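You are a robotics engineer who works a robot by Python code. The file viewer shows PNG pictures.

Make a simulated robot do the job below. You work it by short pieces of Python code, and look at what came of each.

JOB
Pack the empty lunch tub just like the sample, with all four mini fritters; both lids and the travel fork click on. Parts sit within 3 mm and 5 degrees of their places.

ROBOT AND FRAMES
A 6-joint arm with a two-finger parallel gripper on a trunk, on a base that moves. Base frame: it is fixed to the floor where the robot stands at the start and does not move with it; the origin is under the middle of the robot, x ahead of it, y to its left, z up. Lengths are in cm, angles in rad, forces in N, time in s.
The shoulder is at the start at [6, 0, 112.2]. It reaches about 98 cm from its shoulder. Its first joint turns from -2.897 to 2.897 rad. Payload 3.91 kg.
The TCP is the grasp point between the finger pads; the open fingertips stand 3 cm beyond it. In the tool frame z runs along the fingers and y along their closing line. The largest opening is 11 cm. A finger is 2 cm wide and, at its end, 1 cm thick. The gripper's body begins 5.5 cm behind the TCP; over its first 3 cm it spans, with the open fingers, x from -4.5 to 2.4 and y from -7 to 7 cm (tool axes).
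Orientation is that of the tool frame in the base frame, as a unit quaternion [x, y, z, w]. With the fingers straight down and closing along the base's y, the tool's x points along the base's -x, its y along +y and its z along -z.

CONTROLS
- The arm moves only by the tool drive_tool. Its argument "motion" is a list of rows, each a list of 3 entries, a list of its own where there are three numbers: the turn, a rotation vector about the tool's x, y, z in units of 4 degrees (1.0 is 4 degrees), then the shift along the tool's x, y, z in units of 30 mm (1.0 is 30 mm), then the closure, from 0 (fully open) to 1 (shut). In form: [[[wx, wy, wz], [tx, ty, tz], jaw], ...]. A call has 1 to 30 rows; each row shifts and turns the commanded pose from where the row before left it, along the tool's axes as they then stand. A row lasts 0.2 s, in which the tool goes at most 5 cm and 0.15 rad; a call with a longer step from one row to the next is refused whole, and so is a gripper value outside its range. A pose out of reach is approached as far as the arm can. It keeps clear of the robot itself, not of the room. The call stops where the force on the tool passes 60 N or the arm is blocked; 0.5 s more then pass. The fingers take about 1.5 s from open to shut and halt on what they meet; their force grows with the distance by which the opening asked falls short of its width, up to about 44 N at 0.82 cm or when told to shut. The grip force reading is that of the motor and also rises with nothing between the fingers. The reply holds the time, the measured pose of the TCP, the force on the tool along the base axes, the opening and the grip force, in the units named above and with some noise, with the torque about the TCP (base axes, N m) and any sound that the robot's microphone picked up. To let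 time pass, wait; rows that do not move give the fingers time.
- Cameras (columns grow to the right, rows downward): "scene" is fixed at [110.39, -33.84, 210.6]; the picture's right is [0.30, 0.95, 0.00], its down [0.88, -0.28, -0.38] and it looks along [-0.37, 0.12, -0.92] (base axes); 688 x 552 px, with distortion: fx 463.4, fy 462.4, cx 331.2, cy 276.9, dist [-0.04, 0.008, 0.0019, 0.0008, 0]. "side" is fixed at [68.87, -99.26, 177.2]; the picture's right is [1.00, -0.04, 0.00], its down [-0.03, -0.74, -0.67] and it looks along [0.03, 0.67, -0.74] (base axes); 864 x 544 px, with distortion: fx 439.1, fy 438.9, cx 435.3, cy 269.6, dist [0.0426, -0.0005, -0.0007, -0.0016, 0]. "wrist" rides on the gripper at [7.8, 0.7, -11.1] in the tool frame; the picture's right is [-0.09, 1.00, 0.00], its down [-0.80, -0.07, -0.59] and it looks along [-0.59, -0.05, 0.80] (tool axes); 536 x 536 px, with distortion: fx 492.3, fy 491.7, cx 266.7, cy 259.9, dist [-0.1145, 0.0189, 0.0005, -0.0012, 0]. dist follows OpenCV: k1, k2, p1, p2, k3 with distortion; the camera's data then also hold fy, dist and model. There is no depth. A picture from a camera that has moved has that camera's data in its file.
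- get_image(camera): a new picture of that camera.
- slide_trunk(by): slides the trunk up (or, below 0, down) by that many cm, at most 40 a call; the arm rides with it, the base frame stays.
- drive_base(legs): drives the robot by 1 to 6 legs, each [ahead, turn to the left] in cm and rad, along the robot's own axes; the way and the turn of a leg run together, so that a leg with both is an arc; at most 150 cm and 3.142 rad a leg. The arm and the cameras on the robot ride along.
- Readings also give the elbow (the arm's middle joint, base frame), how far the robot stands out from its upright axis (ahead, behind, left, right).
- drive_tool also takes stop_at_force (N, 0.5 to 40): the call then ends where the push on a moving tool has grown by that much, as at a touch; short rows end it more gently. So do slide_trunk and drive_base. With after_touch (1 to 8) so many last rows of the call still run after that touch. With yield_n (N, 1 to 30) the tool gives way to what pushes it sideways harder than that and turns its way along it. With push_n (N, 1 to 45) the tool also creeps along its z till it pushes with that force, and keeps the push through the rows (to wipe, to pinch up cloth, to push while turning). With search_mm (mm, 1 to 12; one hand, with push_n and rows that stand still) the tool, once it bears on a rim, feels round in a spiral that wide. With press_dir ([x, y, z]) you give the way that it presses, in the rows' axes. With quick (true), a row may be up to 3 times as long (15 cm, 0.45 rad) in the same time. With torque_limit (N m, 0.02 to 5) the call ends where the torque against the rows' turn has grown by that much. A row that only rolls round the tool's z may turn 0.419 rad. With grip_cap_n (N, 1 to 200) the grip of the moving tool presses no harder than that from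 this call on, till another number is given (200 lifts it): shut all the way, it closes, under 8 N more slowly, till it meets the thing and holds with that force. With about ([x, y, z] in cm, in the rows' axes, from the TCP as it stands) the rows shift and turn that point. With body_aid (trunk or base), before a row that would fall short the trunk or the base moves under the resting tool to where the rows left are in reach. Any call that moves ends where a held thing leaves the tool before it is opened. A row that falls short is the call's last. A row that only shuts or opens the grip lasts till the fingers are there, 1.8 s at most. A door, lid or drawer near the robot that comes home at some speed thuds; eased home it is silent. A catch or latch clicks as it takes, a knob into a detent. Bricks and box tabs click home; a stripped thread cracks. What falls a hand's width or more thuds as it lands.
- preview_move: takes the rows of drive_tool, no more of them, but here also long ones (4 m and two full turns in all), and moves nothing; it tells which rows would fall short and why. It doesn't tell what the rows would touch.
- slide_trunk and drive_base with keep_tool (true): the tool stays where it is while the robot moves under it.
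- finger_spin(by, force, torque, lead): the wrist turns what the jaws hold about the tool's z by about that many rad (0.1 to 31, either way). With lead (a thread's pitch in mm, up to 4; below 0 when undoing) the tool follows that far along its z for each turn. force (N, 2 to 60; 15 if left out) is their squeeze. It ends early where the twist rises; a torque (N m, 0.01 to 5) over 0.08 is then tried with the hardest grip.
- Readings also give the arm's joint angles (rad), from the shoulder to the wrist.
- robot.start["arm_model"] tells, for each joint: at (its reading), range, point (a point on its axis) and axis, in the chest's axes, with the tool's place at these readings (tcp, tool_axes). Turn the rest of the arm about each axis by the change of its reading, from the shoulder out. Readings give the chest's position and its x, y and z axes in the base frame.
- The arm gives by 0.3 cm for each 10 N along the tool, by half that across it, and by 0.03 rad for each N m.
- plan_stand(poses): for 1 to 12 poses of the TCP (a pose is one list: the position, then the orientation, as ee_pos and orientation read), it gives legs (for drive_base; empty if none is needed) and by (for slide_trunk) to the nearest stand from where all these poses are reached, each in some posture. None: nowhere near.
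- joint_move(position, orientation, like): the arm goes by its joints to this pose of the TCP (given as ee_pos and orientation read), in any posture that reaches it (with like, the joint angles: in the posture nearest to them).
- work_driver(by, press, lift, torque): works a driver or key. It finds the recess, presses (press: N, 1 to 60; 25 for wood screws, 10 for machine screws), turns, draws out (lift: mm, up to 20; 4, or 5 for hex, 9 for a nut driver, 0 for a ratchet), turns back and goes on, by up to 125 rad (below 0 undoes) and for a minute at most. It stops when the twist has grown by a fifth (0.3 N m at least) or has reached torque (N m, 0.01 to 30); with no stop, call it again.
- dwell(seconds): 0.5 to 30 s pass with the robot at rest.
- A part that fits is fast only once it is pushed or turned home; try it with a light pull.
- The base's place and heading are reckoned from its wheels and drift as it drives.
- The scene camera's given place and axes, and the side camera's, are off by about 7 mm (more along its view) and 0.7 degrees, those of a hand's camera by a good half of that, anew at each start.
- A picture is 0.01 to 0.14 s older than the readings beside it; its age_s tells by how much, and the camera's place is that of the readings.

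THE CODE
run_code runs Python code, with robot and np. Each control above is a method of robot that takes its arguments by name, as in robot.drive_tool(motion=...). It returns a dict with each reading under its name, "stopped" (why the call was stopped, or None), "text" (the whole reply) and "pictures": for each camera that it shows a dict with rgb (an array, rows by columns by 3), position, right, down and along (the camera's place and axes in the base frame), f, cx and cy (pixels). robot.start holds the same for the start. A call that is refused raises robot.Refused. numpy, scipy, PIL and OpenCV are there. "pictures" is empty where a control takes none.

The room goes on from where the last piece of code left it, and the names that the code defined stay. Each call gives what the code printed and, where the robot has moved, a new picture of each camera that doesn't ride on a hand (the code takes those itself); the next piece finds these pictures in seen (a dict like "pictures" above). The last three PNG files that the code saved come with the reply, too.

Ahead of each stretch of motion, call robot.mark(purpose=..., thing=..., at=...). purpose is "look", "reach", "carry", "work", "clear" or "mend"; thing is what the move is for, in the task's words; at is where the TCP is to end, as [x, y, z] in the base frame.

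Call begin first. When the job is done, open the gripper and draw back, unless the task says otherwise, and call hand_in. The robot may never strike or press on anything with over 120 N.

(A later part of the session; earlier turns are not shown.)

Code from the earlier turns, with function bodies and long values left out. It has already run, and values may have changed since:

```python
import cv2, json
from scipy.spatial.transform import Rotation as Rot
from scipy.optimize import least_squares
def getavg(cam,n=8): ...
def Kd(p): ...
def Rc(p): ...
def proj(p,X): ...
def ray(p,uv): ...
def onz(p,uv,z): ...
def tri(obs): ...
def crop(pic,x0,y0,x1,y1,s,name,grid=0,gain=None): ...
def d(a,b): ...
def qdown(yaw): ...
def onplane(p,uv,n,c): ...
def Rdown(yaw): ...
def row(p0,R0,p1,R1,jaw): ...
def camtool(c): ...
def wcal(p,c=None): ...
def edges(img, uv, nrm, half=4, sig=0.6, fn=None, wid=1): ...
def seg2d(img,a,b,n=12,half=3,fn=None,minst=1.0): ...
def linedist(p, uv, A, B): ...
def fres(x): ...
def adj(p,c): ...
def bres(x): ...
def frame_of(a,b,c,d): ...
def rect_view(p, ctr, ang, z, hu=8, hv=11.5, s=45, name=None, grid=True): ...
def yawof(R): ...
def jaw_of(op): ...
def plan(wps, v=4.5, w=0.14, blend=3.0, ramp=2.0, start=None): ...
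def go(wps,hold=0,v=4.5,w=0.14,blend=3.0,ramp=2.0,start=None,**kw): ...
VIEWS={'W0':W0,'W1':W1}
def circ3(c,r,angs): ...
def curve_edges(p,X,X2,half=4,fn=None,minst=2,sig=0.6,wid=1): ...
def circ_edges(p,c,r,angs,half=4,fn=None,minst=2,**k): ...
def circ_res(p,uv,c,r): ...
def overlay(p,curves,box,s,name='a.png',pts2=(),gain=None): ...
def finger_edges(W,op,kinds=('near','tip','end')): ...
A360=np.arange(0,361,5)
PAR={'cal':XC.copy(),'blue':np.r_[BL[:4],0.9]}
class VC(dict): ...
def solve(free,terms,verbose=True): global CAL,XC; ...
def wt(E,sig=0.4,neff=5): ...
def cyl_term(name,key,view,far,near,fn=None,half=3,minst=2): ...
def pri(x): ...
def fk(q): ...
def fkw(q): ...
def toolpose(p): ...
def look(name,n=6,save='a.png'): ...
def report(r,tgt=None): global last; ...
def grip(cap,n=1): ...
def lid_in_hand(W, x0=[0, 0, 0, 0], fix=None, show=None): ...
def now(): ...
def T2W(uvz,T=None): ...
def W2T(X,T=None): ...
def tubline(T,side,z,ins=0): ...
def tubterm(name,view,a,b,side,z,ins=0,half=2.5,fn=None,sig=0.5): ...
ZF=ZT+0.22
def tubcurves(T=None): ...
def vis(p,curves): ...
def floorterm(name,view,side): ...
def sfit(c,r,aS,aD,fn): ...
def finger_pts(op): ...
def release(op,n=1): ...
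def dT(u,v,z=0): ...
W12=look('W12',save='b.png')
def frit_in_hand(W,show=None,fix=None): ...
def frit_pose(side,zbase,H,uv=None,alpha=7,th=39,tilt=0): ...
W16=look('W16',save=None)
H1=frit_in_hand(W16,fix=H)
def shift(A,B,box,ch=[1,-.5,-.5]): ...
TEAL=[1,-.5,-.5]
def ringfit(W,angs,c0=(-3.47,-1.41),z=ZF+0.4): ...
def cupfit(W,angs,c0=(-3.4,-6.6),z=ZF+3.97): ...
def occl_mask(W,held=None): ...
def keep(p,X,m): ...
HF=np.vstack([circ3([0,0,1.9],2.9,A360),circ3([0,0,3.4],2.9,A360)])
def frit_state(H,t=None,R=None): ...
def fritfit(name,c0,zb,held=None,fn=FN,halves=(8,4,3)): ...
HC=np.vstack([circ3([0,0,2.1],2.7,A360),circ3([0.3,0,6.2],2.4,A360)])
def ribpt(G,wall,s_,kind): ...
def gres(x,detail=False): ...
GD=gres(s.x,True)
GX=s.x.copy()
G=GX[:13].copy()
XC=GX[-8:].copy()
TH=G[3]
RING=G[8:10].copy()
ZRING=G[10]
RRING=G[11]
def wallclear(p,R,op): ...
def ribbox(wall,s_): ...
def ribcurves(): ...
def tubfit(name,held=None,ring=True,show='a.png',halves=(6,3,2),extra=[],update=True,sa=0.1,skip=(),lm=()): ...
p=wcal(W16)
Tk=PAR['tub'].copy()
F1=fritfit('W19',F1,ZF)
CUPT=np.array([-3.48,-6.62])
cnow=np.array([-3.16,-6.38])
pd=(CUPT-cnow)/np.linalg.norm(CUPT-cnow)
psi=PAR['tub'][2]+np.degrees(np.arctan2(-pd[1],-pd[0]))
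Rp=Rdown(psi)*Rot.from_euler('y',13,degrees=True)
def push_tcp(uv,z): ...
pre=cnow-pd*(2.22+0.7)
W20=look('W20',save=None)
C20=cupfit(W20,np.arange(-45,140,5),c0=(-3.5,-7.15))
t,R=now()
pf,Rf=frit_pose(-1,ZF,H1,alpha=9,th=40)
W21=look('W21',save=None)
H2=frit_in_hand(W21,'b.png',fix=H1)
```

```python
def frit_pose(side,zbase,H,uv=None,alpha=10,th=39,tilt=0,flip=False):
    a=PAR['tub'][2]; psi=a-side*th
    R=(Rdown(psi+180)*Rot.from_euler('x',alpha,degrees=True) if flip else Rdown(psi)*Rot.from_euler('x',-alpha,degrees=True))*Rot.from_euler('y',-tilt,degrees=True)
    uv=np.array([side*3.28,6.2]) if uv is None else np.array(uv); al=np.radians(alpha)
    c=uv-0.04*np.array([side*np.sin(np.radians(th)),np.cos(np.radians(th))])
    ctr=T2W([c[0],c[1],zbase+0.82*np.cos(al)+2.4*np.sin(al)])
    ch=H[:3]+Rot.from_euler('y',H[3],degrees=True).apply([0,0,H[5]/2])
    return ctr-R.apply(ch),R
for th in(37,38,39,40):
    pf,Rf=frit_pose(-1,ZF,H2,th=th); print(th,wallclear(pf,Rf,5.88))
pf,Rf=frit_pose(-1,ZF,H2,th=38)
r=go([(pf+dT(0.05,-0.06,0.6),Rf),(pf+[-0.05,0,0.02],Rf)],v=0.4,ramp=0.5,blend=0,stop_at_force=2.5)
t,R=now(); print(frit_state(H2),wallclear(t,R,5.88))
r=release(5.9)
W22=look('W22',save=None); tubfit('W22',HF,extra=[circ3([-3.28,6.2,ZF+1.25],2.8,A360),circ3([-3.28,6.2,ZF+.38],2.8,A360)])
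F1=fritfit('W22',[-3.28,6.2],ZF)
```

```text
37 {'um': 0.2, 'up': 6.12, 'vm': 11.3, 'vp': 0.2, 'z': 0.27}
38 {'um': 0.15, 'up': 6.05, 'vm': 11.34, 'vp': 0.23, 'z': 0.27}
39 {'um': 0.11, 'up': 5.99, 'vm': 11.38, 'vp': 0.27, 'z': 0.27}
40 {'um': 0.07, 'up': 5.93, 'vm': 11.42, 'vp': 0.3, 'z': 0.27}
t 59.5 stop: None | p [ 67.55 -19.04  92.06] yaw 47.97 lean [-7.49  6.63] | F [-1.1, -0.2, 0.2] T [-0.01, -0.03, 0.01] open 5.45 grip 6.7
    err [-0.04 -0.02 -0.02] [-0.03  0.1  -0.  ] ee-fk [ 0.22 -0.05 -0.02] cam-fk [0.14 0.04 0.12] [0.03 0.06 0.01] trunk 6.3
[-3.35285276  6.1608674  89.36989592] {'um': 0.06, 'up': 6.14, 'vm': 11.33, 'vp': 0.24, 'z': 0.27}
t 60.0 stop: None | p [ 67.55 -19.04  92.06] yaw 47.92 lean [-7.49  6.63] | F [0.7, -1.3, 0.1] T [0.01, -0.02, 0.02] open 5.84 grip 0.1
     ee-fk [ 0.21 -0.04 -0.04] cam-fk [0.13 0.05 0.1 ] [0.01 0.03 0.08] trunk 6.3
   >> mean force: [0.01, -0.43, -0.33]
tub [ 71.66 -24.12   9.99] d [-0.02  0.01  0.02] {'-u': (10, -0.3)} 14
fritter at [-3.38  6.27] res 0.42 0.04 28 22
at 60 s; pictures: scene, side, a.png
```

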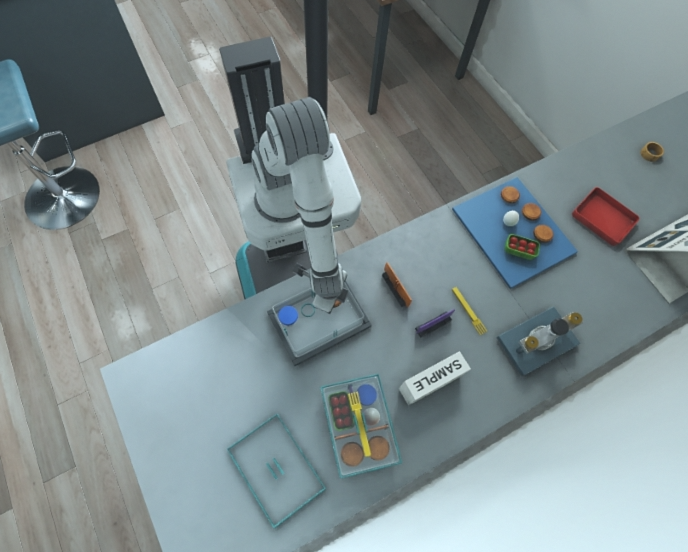

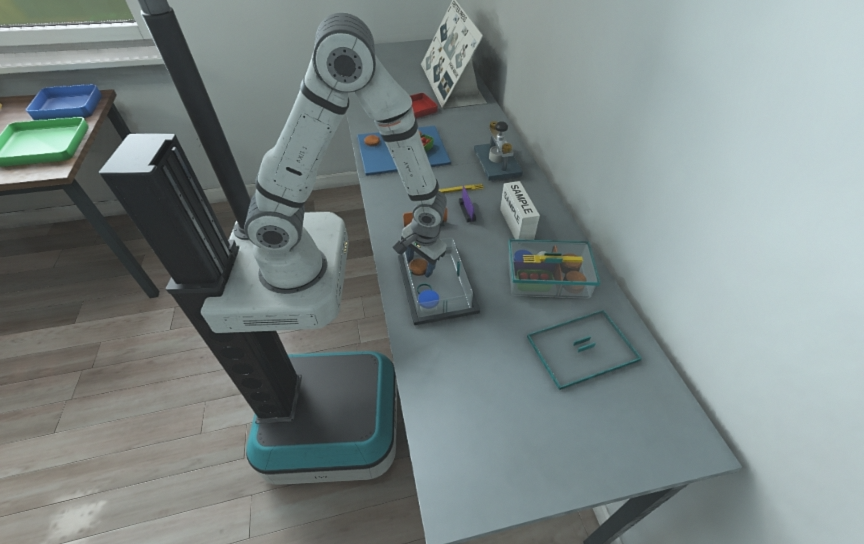

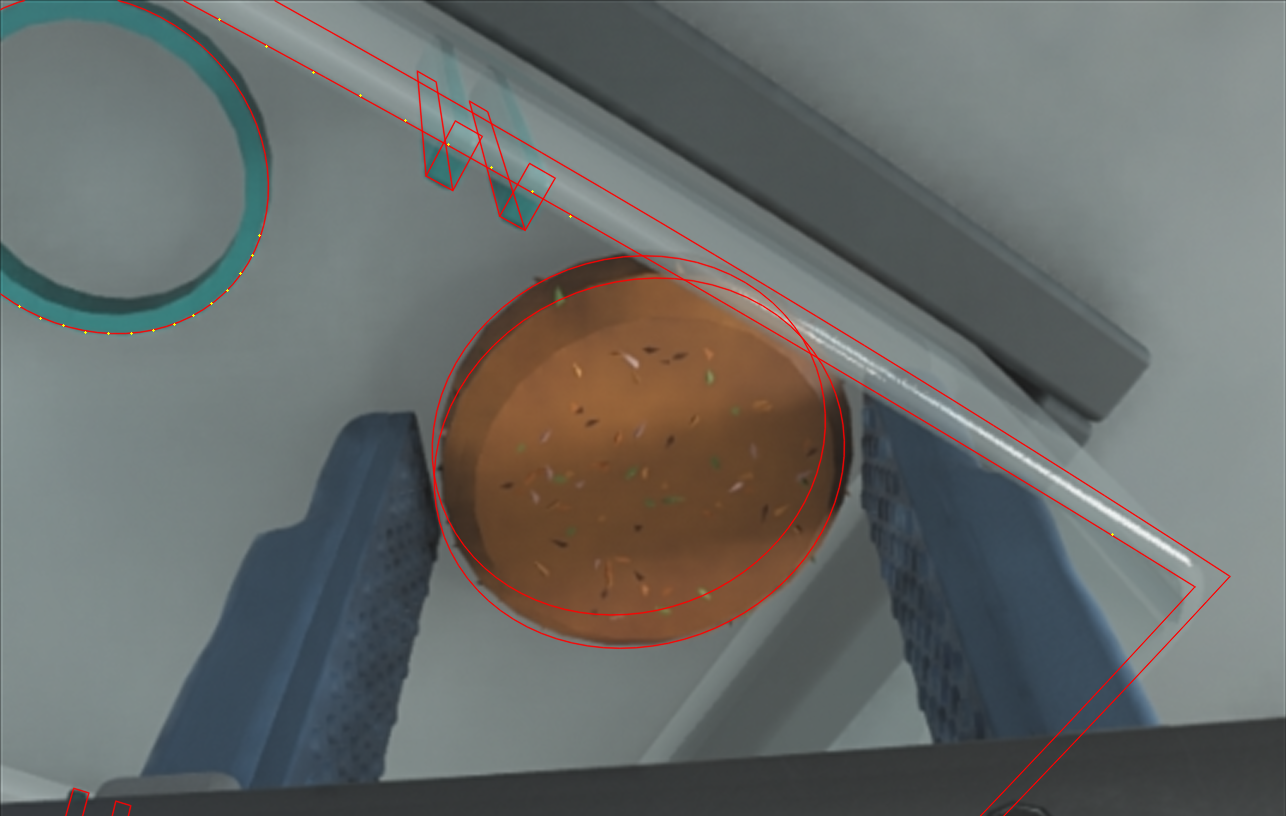

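```python
t,R=now(); c=C20[0]
robot.mark(purpose='mend',thing='sauce cup with its lid',at=list(map(float,T2W([*CUPT,ZF+3.97+3]))))
r=go([(t+dT(0.1,-0.08,1.5),None,5.9),(t+dT(0.5,-0.8,4.5),None,5.9),(T2W([c[0],c[1]+2.0,ZF+3.97+4.9]),Rdown(28),1.6),(T2W([c[0],c[1]-0.15,ZF+3.97+3.6]),Rdown(28),1.6)],v=2.2,blend=1.5,ramp=1.5,hold=1)
W23=look('W23',save=None); tubfit('W23',np.vstack([circ3([0,0,3.6],2.7,A360),circ3([0,0,7.5],2.4,A360)]),extra=[circ3([*CUPT,ZF+3.97],2.57,A360)])
def cupfit2(name,c0):
    W=VIEWS[name]; p=wcal(W); m=occl_mask(W); C=T2W([*c0,ZF+3.95]); d=C-p['position']; an=np.degrees(np.arctan2(d[1],d[0]))+np.arange(-100,101,3.); an=an[keep(p,circ3(C,2.57,an),m)]
    o=cupfit(W,an,c0,ZF+3.95); print('cup',o); return o[0]
c23=cupfit2('W23',c)
```

```text
t 62.7 stop: None | p [ 69.34 -32.03  95.7 ] yaw 27.94 lean [-0.22  0.17] | F [-1.1, 0.4, -0.6] T [0.01, -0.01, 0.0] open 3.04 grip 0.0
    err [-0.08 -0.06 -0.02] [ 0.17  0.22 -0.06] ee-fk [ 0.09 -0.14  0.02] cam-fk [-0.02  0.05  0.04] [-0.06 -0.1  -0.05] trunk 6.3
tub [ 71.7  -24.18  10.  ] d [ 0.04 -0.07  0.01] {'-u': (16, 0.0), '-v': (11, 0.5)} 19
cup (array([-3.66, -7.26]), np.float64(0.14), 22)
at 63 s; pictures: scene, side, a.png
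```

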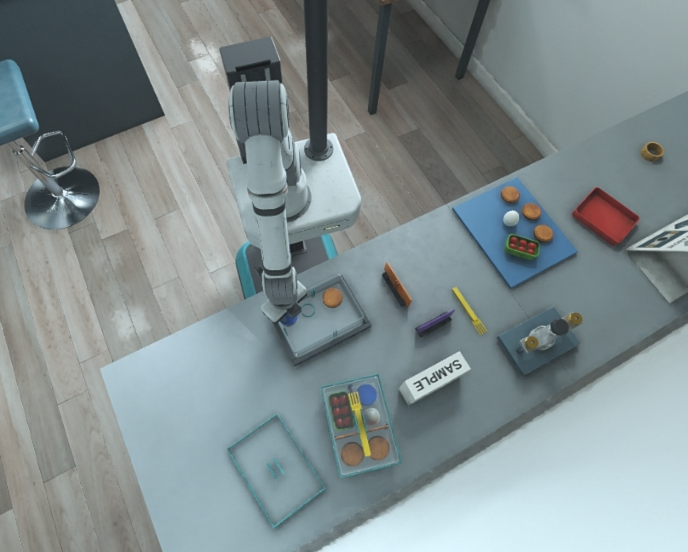

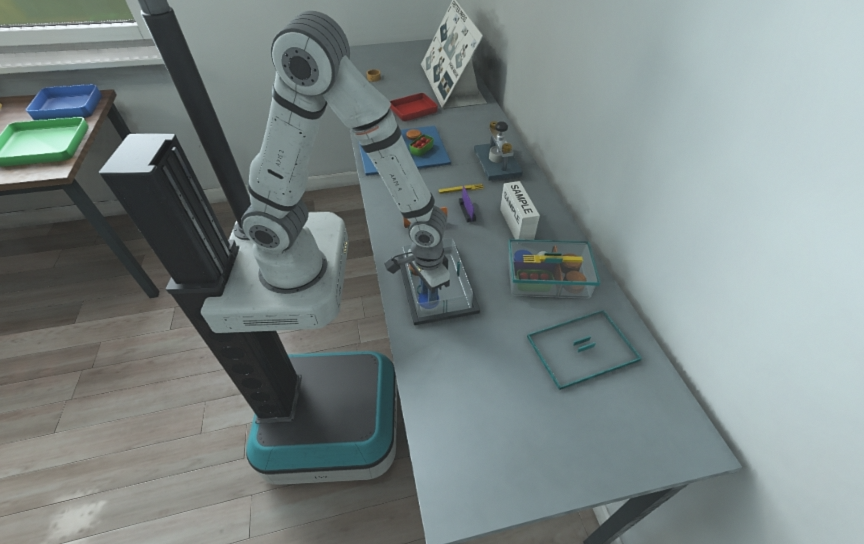

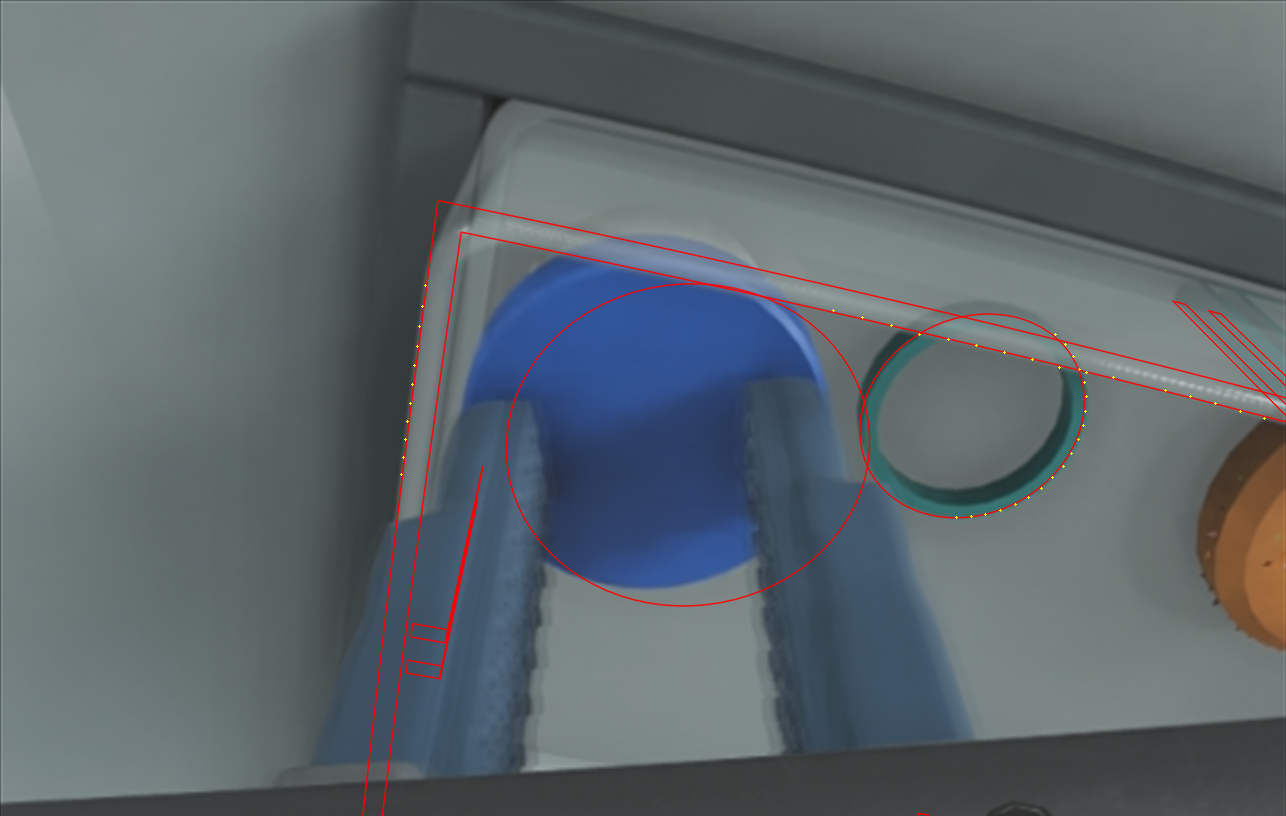

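```python
t,R=now()
r=go([(T2W([c23[0]+0.05,c23[1]-0.05,ZF+3.97+3.25]),None),(T2W([c23[0]+0.05,c23[1]-0.05,ZF+3.97+2.7]),None)],v=0.2,ramp=0,blend=0,stop_at_force=2.5,grip_cap_n=30)
t,R=now(); dd=CUPT-c23
if r['stopped']: r=go([(t+dT(dd[0],dd[1]),None)],v=0.14,ramp=0,push_n=3)
W24=look('W24',save=None); HCUP=np.vstack([circ3([0,0,3.],2.7,A360),circ3([0,0,7.],2.4,A360)]); tubfit('W24',HCUP,extra=[circ3([*CUPT,ZF+3.97],2.57,A360)],halves=(12,4,2),sa=0.6)
c24=cupfit2('W24',CUPT)
```

```text
t 64.5 stop: stopped in row 4: the force on the tool changed by as much as was asked; the commanded pose now lies on the row's line, as far along as the tool got | p [ 69.42 -31.96  95.35] yaw 27.93 lean [-0.18  0.11] | F [-0.2, -0.2, 0.9] T [0.0, 0.0, 0.01] open 1.65 grip 0.2
    err [0.01 0.05 0.53] [-0.06 -0.04 -0.01] ee-fk [ 0.1  -0.05  0.02] cam-fk [ 0.03 -0.05  0.05] [-0.02  0.08  0.01] trunk 6.3
   >> stopped in row 4: the force on the tool changed by as much as was asked; the commanded pose now lies on the row's line, as far along as the tool got
t 65.8 stop: None | p [ 69.47 -31.33  95.3 ] yaw 27.98 lean [-0.19  0.04] | F [0.1, -0.8, 3.4] T [-0.05, -0.03, 0.0] open 1.66 grip 0.3
    err [-0.02 -0.02 -0.05] [-0.07  0.02  0.04] ee-fk [ 0.11 -0.05  0.07] cam-fk [-0.09  0.07 -0.04] [0.03 0.1  0.  ] trunk 6.3
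tub [ 71.68 -24.16  10.14] d [-0.02  0.02  0.14] {'-u': (15, 0.0), '-v': (29, 0.1)} 23
cup (array([-3.52, -6.7 ]), np.float64(0.21), 19)
at 66 s; pictures: scene, side, a.png
```

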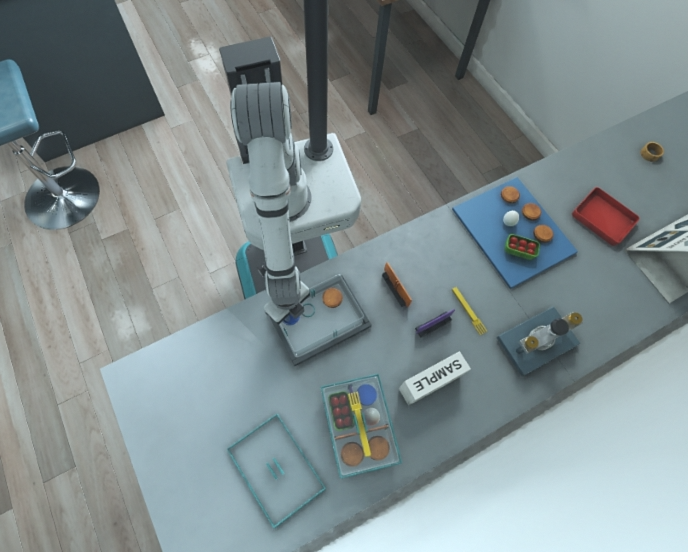

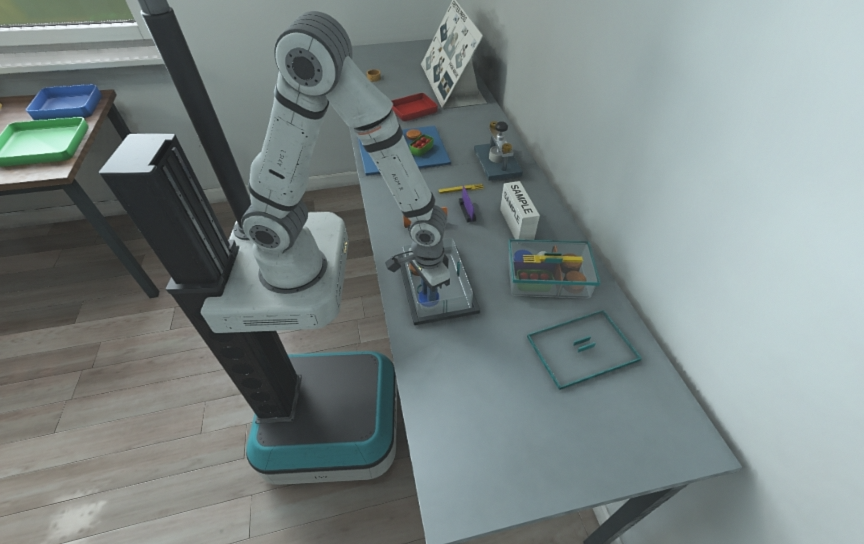

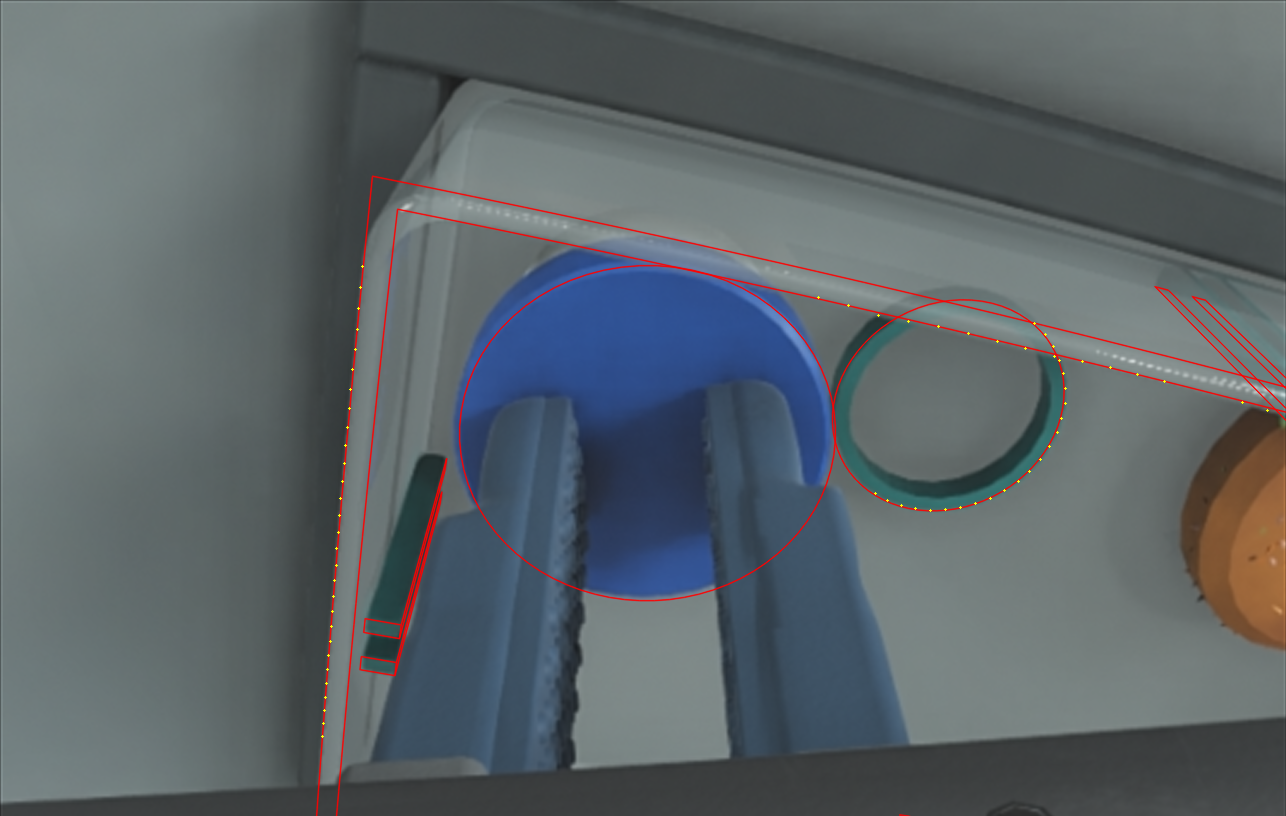

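```python
ZB=88.98
def boardfrit(name,c0,halves=(10,4,3)):
    c=fritfit(name,W2T([c0[0],c0[1],0])[:2],ZB,halves=halves); w=T2W([*c,0])[:2]; print('  world',w.round(2)); return w
f2=boardfrit('W13',[51.65,44.2])
t,R=now()
robot.mark(purpose='reach',thing='second mini fritter',at=[float(f2[0]),float(f2[1]),92.5])
r=go([(t+[0,0,7.5],None,2.5),([f2[0]+0.5,f2[1]-2,102],Rdown(50),7.0),([f2[0],f2[1],96.5],Rdown(50),7.0)],blend=4,hold=1)
W25=look('W25'); f2=boardfrit('W25',f2)
```

```text
fritter at [-7.66 70.86] res 0.22 0.06 13 10
  world [51.66 44.25]
t 70.9 stop: None | p [51.76 44.28 96.44] yaw 49.71 lean [ 0.23 -0.2 ] | F [-0.2, -0.3, 0.1] T [-0.01, 0.0, 0.0] open 6.99 grip 0.1
    err [ 0.09  0.03 -0.06] [-0.2  -0.23 -0.29] ee-fk [0.03 0.01 0.09] cam-fk [-0.01  0.12  0.08] [-0.05  0.01  0.05] trunk 6.3
fritter at [-7.58 70.6 ] res 0.37 -0.07 37 23
  world [51.79 44.  ]
at 71 s; pictures: scene, side, a.png
```

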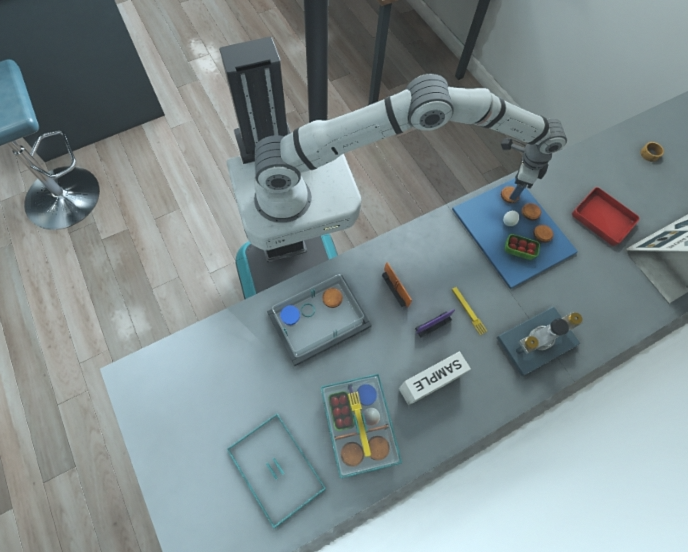

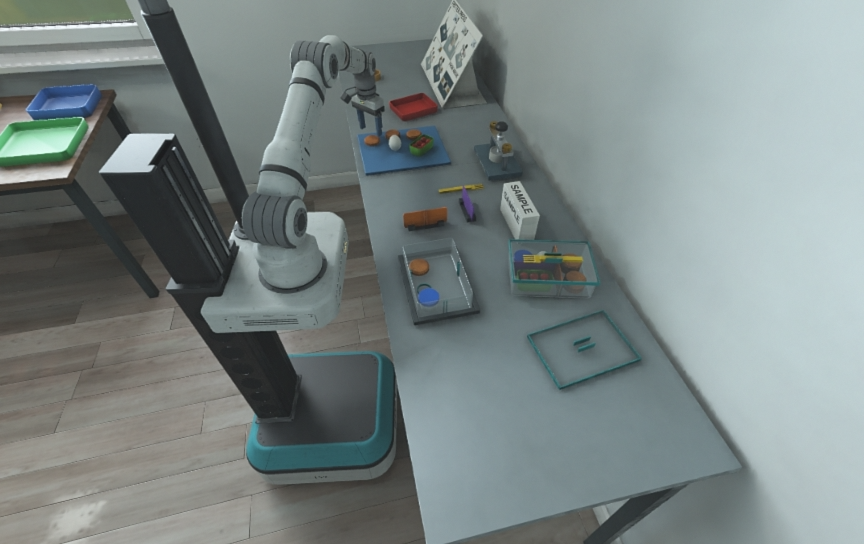

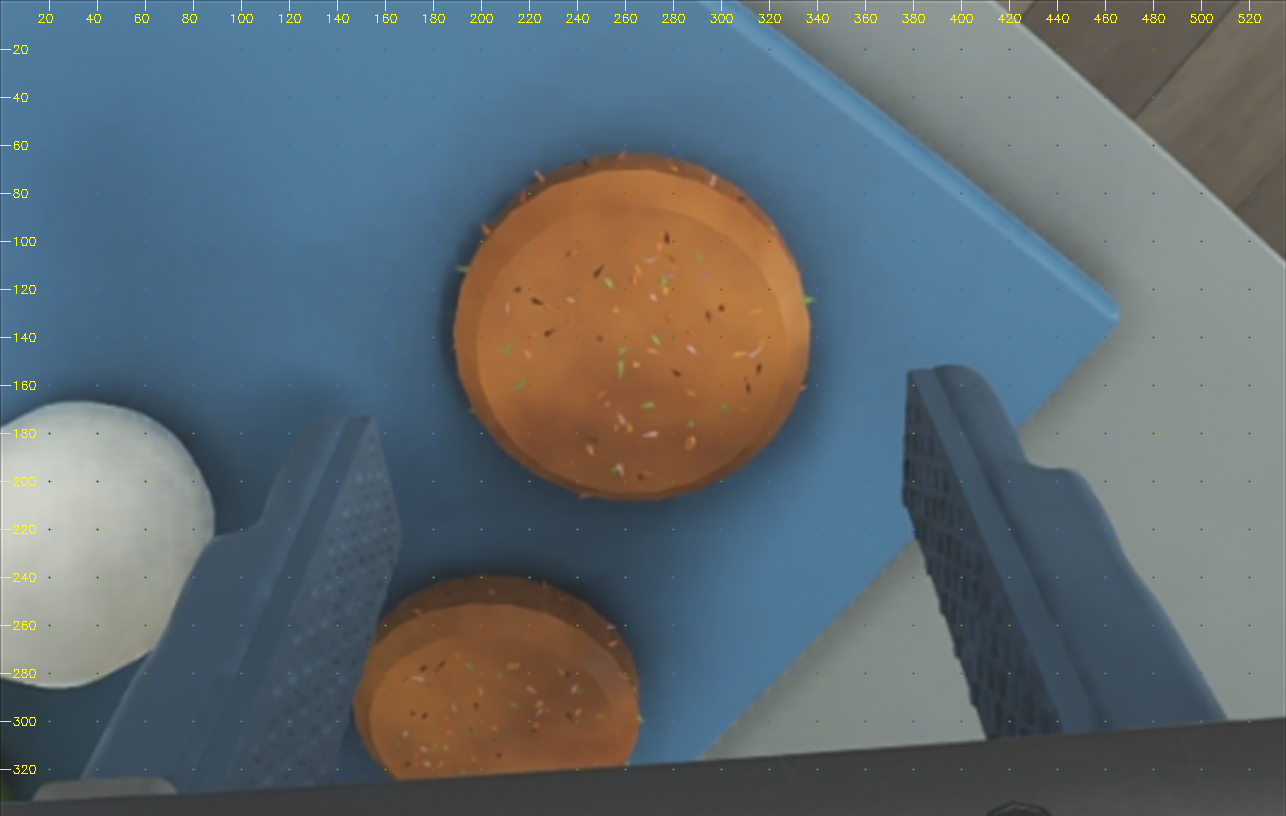

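```python
r=go([([f2[0],f2[1],92.5],Rdown(50))],v=1.8,ramp=1)
r=grip(7)
W26=look('W26',save=None); H=frit_in_hand(W26)
assert 5.3<r['opening']<5.7
FT=1.63
pf,Rf=frit_pose(-1,ZF+FT,H,uv=[-3.29,6.2],th=39); print(pf,wallclear(pf,Rf,5.88))
robot.mark(purpose='carry',thing='second mini fritter',at=list(map(float,pf)))
t,R=now()
r=go([(t+[0,0,9.5],None),(pf+dT(0.7,-0.9,8.5),Rf),(pf+dT(0.35,-0.45,2.6),Rf)],blend=3,hold=1)
W27=look('W27',save=None); tubfit('W27',HF); H2=frit_in_hand(W27,fix=H)
```

```text
t 72.2 stop: None | p [51.75 44.09 92.49] yaw 50.23 lean [-0.22  0.08] | F [-0.3, -0.2, 0.3] T [0.01, -0.07, 0.02] open 6.99 grip 0.0
    err [-0.04  0.1  -0.01] [0.08 0.22 0.23] ee-fk [ 0.09 -0.07  0.  ] cam-fk [-0.09 -0.13 -0.07] [-0.07  0.03 -0.07] trunk 6.3
t 73.8 stop: None | p [51.77 44.02 92.53] yaw 50.29 lean [-0.07  0.28] | F [0.6, -0.1, -0.6] T [0.01, 0.01, 0.01] open 5.49 grip 10.5
     ee-fk [0.11 0.04 0.16] cam-fk [-0.05  0.11  0.09] [ 0.04  0.11 -0.02] trunk 6.3
   >> mean force: [0.16, 0.03, -0.06]
in hand [-0.05 -0.02  2.31 -0.    2.8   0.89] 0.45 33 31
[ 67.69220558 -19.00138182  93.71927564] {'um': 0.18, 'up': 6.1, 'vm': 11.65, 'vp': 0.22, 'z': 1.93}
t 78.5 stop: None | p [ 68.04 -19.4   96.41] yaw 49.36 lean [-7.71  6.38] | F [0.0, -0.2, -0.3] T [0.02, -0.01, 0.05] open 5.47 grip 10.3
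    err [-0.07 -0.02  0.09] [-0.1   0.16  0.22] ee-fk [ 0.14 -0.11 -0.06] cam-fk [ 0.05 -0.01 -0.15] [-0.   -0.05 -0.05] trunk 6.3
tub [ 71.63 -24.14  10.1 ] d [-0.04  0.03 -0.04] {'-u': (22, 0.4), '+v': (5, -0.6)} 24
in hand [-0.05 -0.01  2.31  0.06  2.8   0.89] 0.52 33 23
at 79 s; pictures: scene, side, a.png
```

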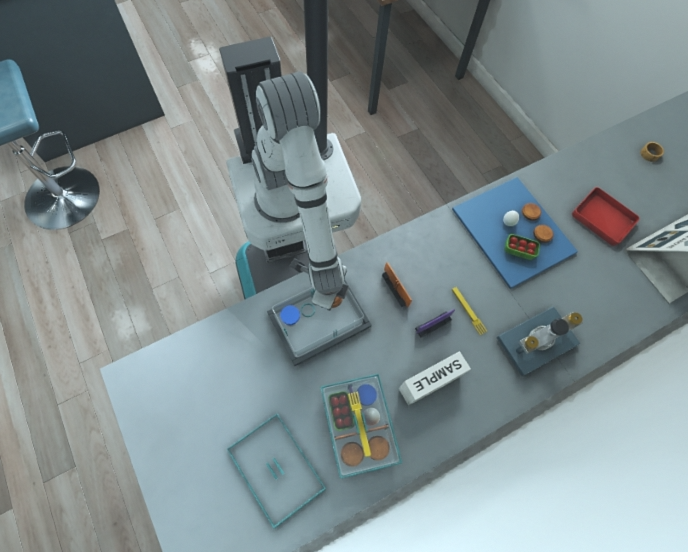

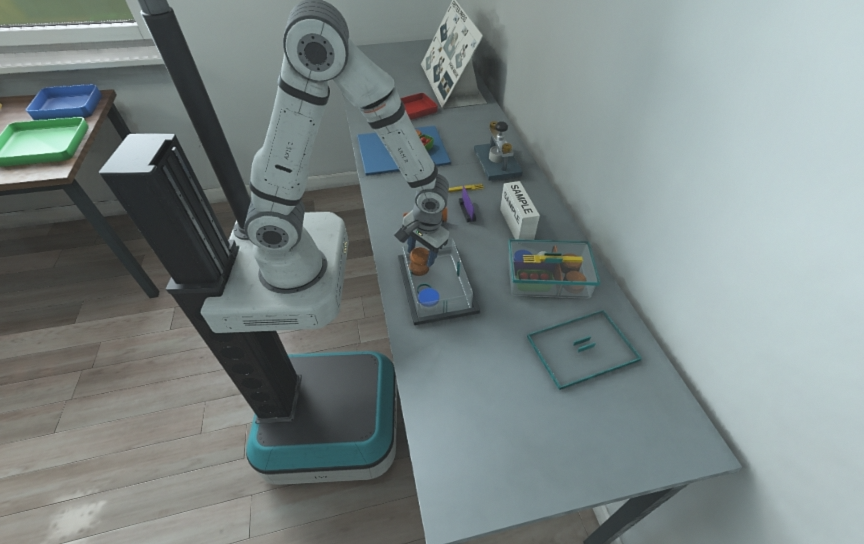

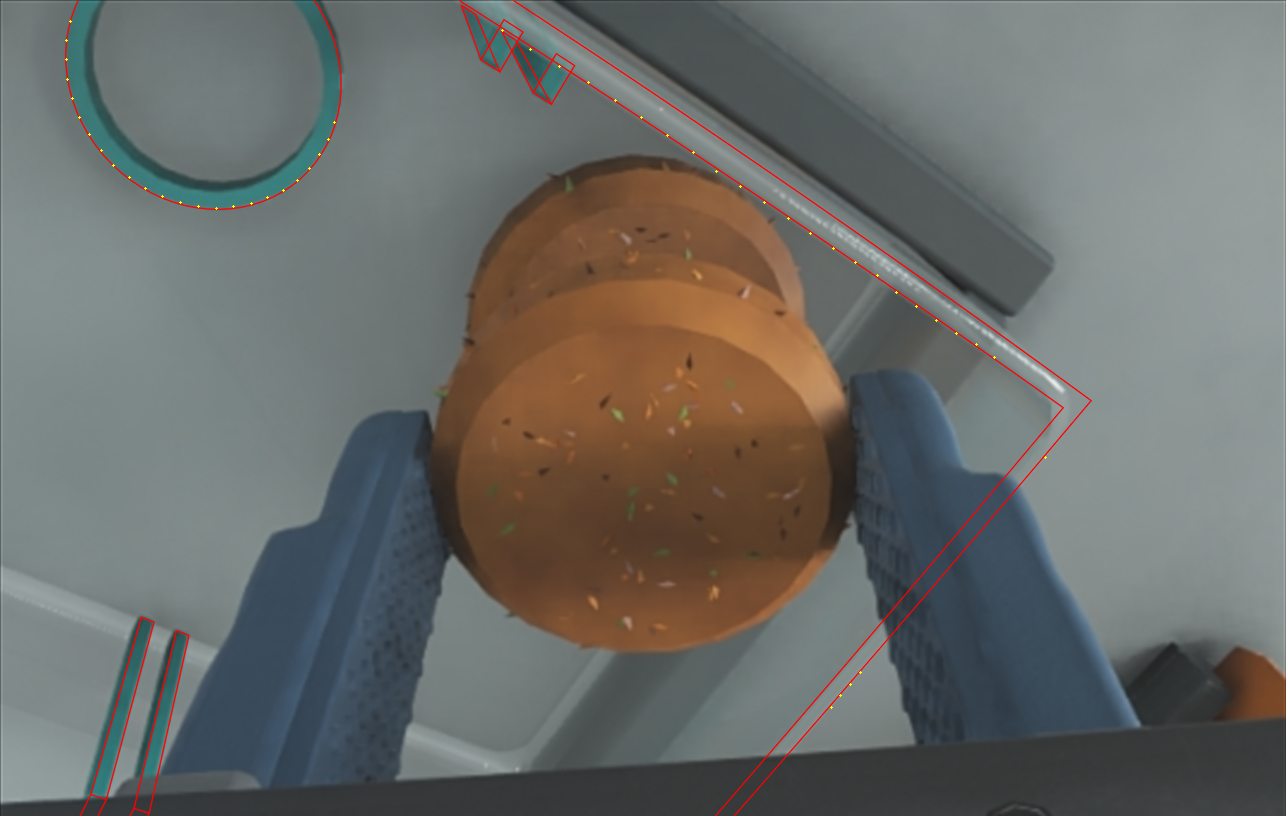

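```python
pf,Rf=frit_pose(-1,ZF+FT,H,uv=[-3.28,6.2],th=39)
r=go([(pf+dT(0.05,-0.06,0.6),Rf),(pf+[0,0,-0.05],Rf)],v=0.45,ramp=0.5,blend=0,stop_at_force=2.5)
t,R=now(); print(frit_state(H),wallclear(t,R,5.88),t-pf)
if abs(t[2]-pf[2])<0.25: r=release(5.9)
W28=look('W28',save=None); tubfit('W28',HF,extra=[circ3([-3.28,6.2,ZF+FT+1.25],2.8,A360),circ3([-3.28,6.2,ZF+.38],2.8,A360)])
F2=fritfit('W28',[-3.28,6.2],ZF+FT)
```

```text
t 80.7 stop: stopped in row 7: the force on the tool changed by as much as was asked; the commanded pose now lies on the row's line, as far along as the tool got | p [ 67.68 -18.89  93.8 ] yaw 48.81 lean [-7.47  6.84] | F [0.0, 0.1, 1.4] T [-0.02, -0.02, -0.02] open 5.47 grip 10.1
    err [0.02 0.09 0.13] [ 0.3  -0.02 -0.28] ee-fk [ 0.07 -0.2  -0.01] cam-fk [ 0.11 -0.04  0.04] [-0.02  0.02  0.04] trunk 6.3
   >> stopped in row 7: the force on the tool changed by as much as was asked; the commanded pose now lies on the row's line, as far along as the tool got
[-3.21641746  6.26486953 91.08222068] {'um': 0.24, 'up': 6.08, 'vm': 11.72, 'vp': 0.12, 'z': 1.99} [0.01848019 0.08562882 0.07622621]
t 81.2 stop: None | p [ 67.68 -18.89  93.8 ] yaw 48.81 lean [-7.47  6.84] | F [0.1, 0.2, 0.6] T [0.01, 0.02, 0.02] open 5.92 grip 0.0
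     ee-fk [ 0.08 -0.2  -0.03] cam-fk [ 0.13 -0.05  0.02] [-0.02  0.02  0.05] trunk 6.3
   >> mean force: [-0.48, 0.17, 0.82]
tub [ 71.59 -24.1   10.09] d [-0.04  0.03 -0.  ] {'-u': (14, 0.1)} 16
fritter at [-3.13  6.36] res 0.99 -0.12 30 10
at 81 s; pictures: scene, side, a.png
```

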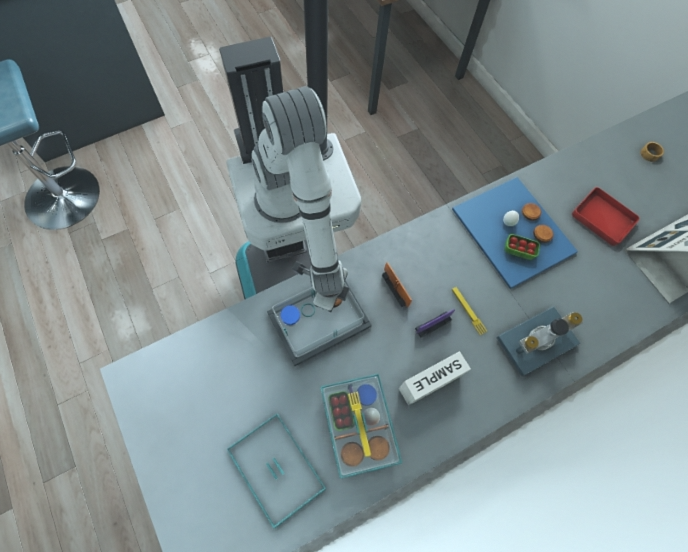

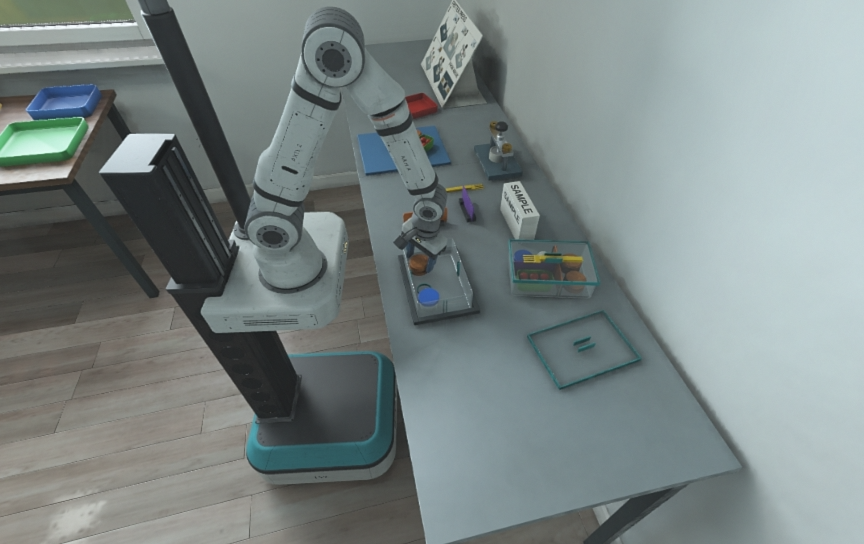

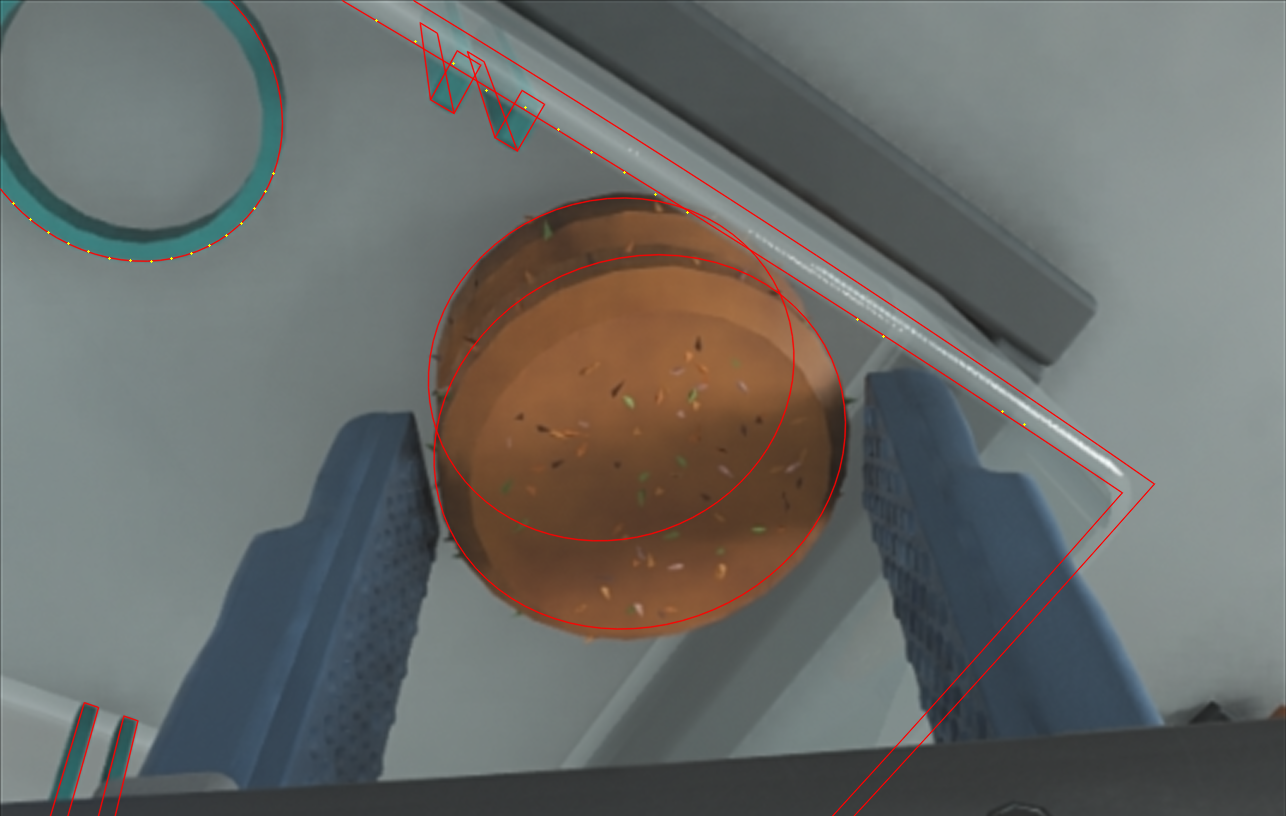

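```python
f3=boardfrit('W25',[59.1,47.5])
t,R=now()
robot.mark(purpose='reach',thing='third mini fritter',at=[float(f3[0]),float(f3[1]),92.5])
wps=[(t+dT(0.08,-0.12,1.5),None,5.9),(t+dT(0.3,-0.4,9),None,5.9),([f3[0],f3[1]-2.5,102],Rdown(50),7.0),([f3[0],f3[1],96.5],Rdown(50),7.0)]
print(robot.preview_move(motion=plan(wps)[0])['text'])
r=go(wps,blend=3,hold=1,ramp=3)
W29=look('W29'); f3=boardfrit('W29',f3)
```

```text
fritter at [ 0.35 72.65] res 0.25 -0.0 0 20
  world [59.2  47.49]
every row is in reach
t 86.0 stop: None | p [59.09 47.51 96.18] yaw 49.92 lean [ 0.37 -0.15] | F [0.8, -0.4, -0.3] T [-0.02, 0.01, 0.02] open 7.1 grip 0.1
    err [-0.11  0.02 -0.32] [-0.15 -0.37 -0.08] ee-fk [ 0.07 -0.01  0.08] cam-fk [-0.11 -0.01  0.04] [ 0.    0.02 -0.07] trunk 6.3
fritter at [ 0.33 72.72] res 0.34 -0.08 37 23
  world [59.17 47.55]
at 86 s; pictures: scene, side, a.png
```

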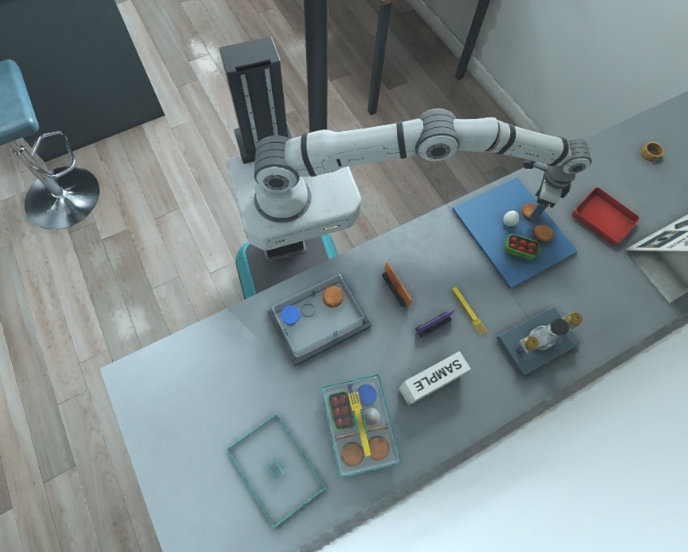

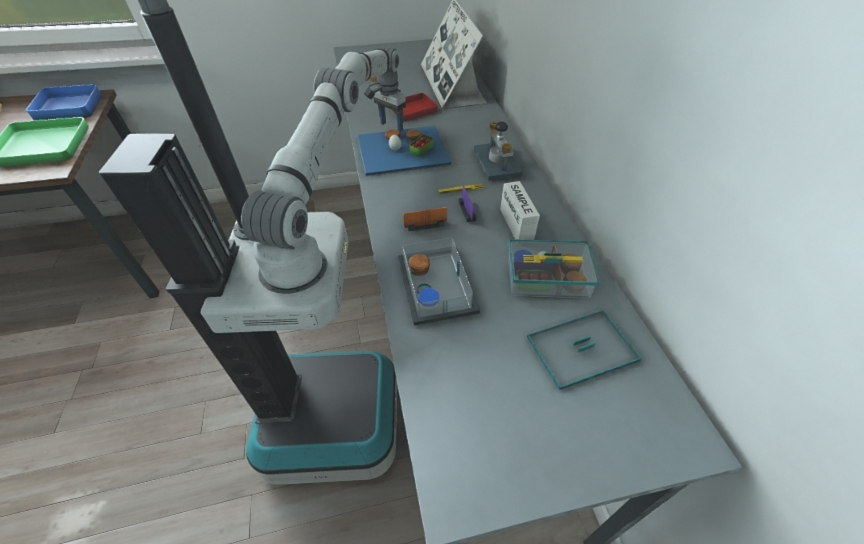

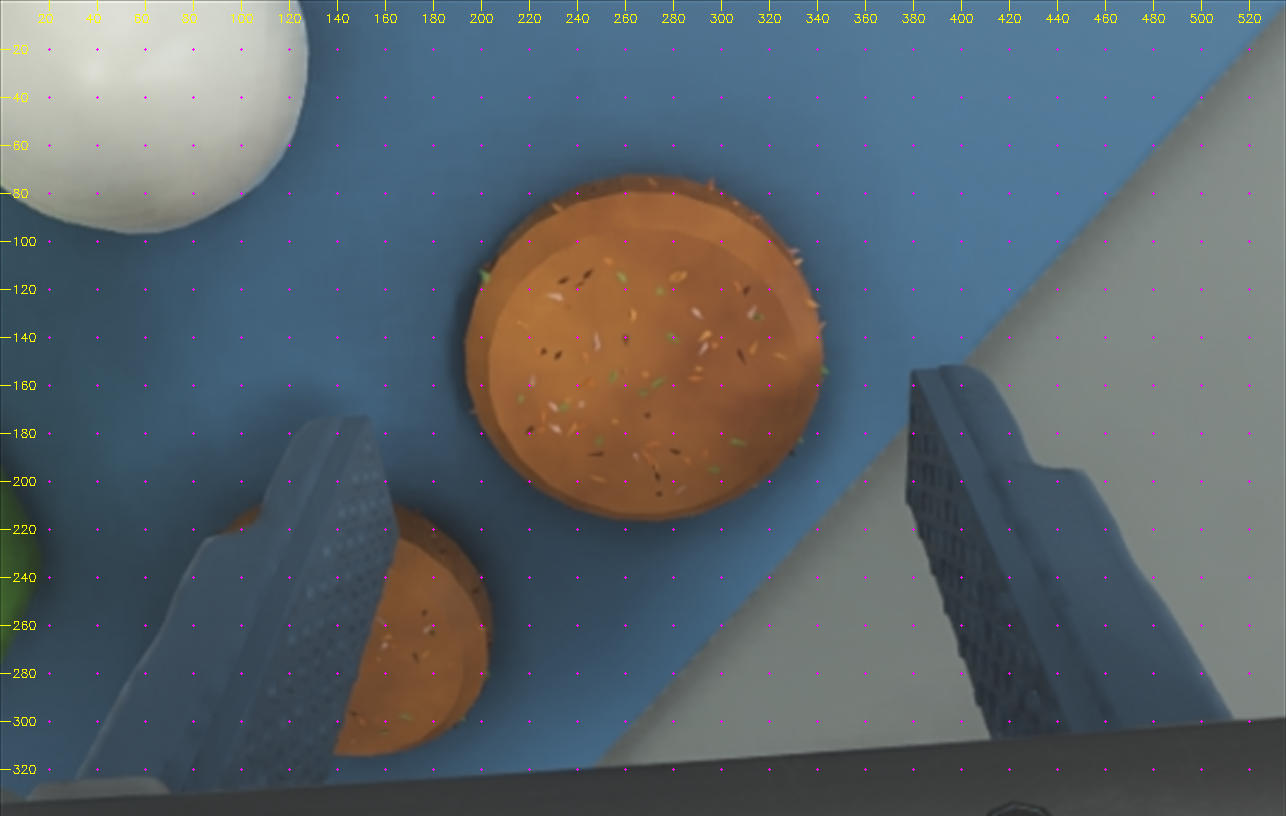

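```python
f4=boardfrit('W29',[66.95,47.6])
r=go([([f3[0],f3[1],92.55],Rdown(50))],v=1.5,ramp=1)
r=grip(7)
W30=look('W30',save=None); H=frit_in_hand(W30)
assert 5.3<r['opening']<5.7
pf,Rf=frit_pose(1,ZF,H,th=39); print(pf,wallclear(pf,Rf,5.88))
robot.mark(purpose='carry',thing='third mini fritter',at=list(map(float,pf)))
t,R=now()
r=go([(t+[0,-0.5,9.5],None),(pf+dT(-0.6,-0.9,10),Rf),(pf+dT(-0.3,-0.45,3.2),Rf)],blend=3,hold=1)
W31=look('W31',save=None); tubfit('W31',HF,extra=[circ3([-3.28,6.2,ZF+FT+1.3],2.8,A360)]); H2=frit_in_hand(W31,fix=H)
```

```text
fritter at [ 8.07 71.16] res 0.14 -0.0 7 8
  world [67.07 47.37]
t 87.1 stop: None | p [59.37 47.5  92.52] yaw 49.83 lean [-0.06  0.11] | F [-0.5, 0.9, 0.0] T [-0.02, -0.01, 0.01] open 7.1 grip 0.1
    err [ 0.21 -0.05 -0.03] [ 0.11  0.06 -0.17] ee-fk [-0.1  -0.02  0.04] cam-fk [ 0.05  0.02 -0.06] [-0.01 -0.    0.03] trunk 6.3
t 88.7 stop: None | p [59.39 47.54 92.55] yaw 49.83 lean [-0.08  0.06] | F [-0.5, 0.3, 0.0] T [0.01, -0.02, 0.0] open 5.53 grip 7.8
     ee-fk [-0.11 -0.02  0.03] cam-fk [ 0.04  0.02 -0.07] [ 0.01 -0.03  0.03] trunk 6.3
   >> mean force: [-0.02, 0.04, 0.22]
in hand [ 0.05 -0.01  2.29 -0.    2.8   0.88] 0.44 33 31
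[ 73.53446919 -17.89027568  92.06282825] {'um': 5.91, 'up': 0.19, 'vm': 11.42, 'vp': 0.22, 'z': 0.27}
t 93.3 stop: None | p [ 73.52 -18.26  95.41] yaw -28.57 lean [4.67 8.49] | F [0.0, 0.4, -0.7] T [0.0, -0.03, -0.03] open 5.54 grip 7.6
    err [0.2  0.12 0.14] [-0.25  0.09  0.34] ee-fk [-0.03  0.04  0.  ] cam-fk [-0.03  0.01  0.02] [-0.08  0.12  0.15] trunk 6.3
tub [ 71.63 -24.28  10.06] d [ 0.04 -0.17 -0.04] {'+u': (3, 0.7), '+v': (27, -0.1)} 9
in hand [ 0.05 -0.01  2.31  0.21  2.8   0.88] 0.4 33 31
at 93 s; pictures: scene, side, a.png
```

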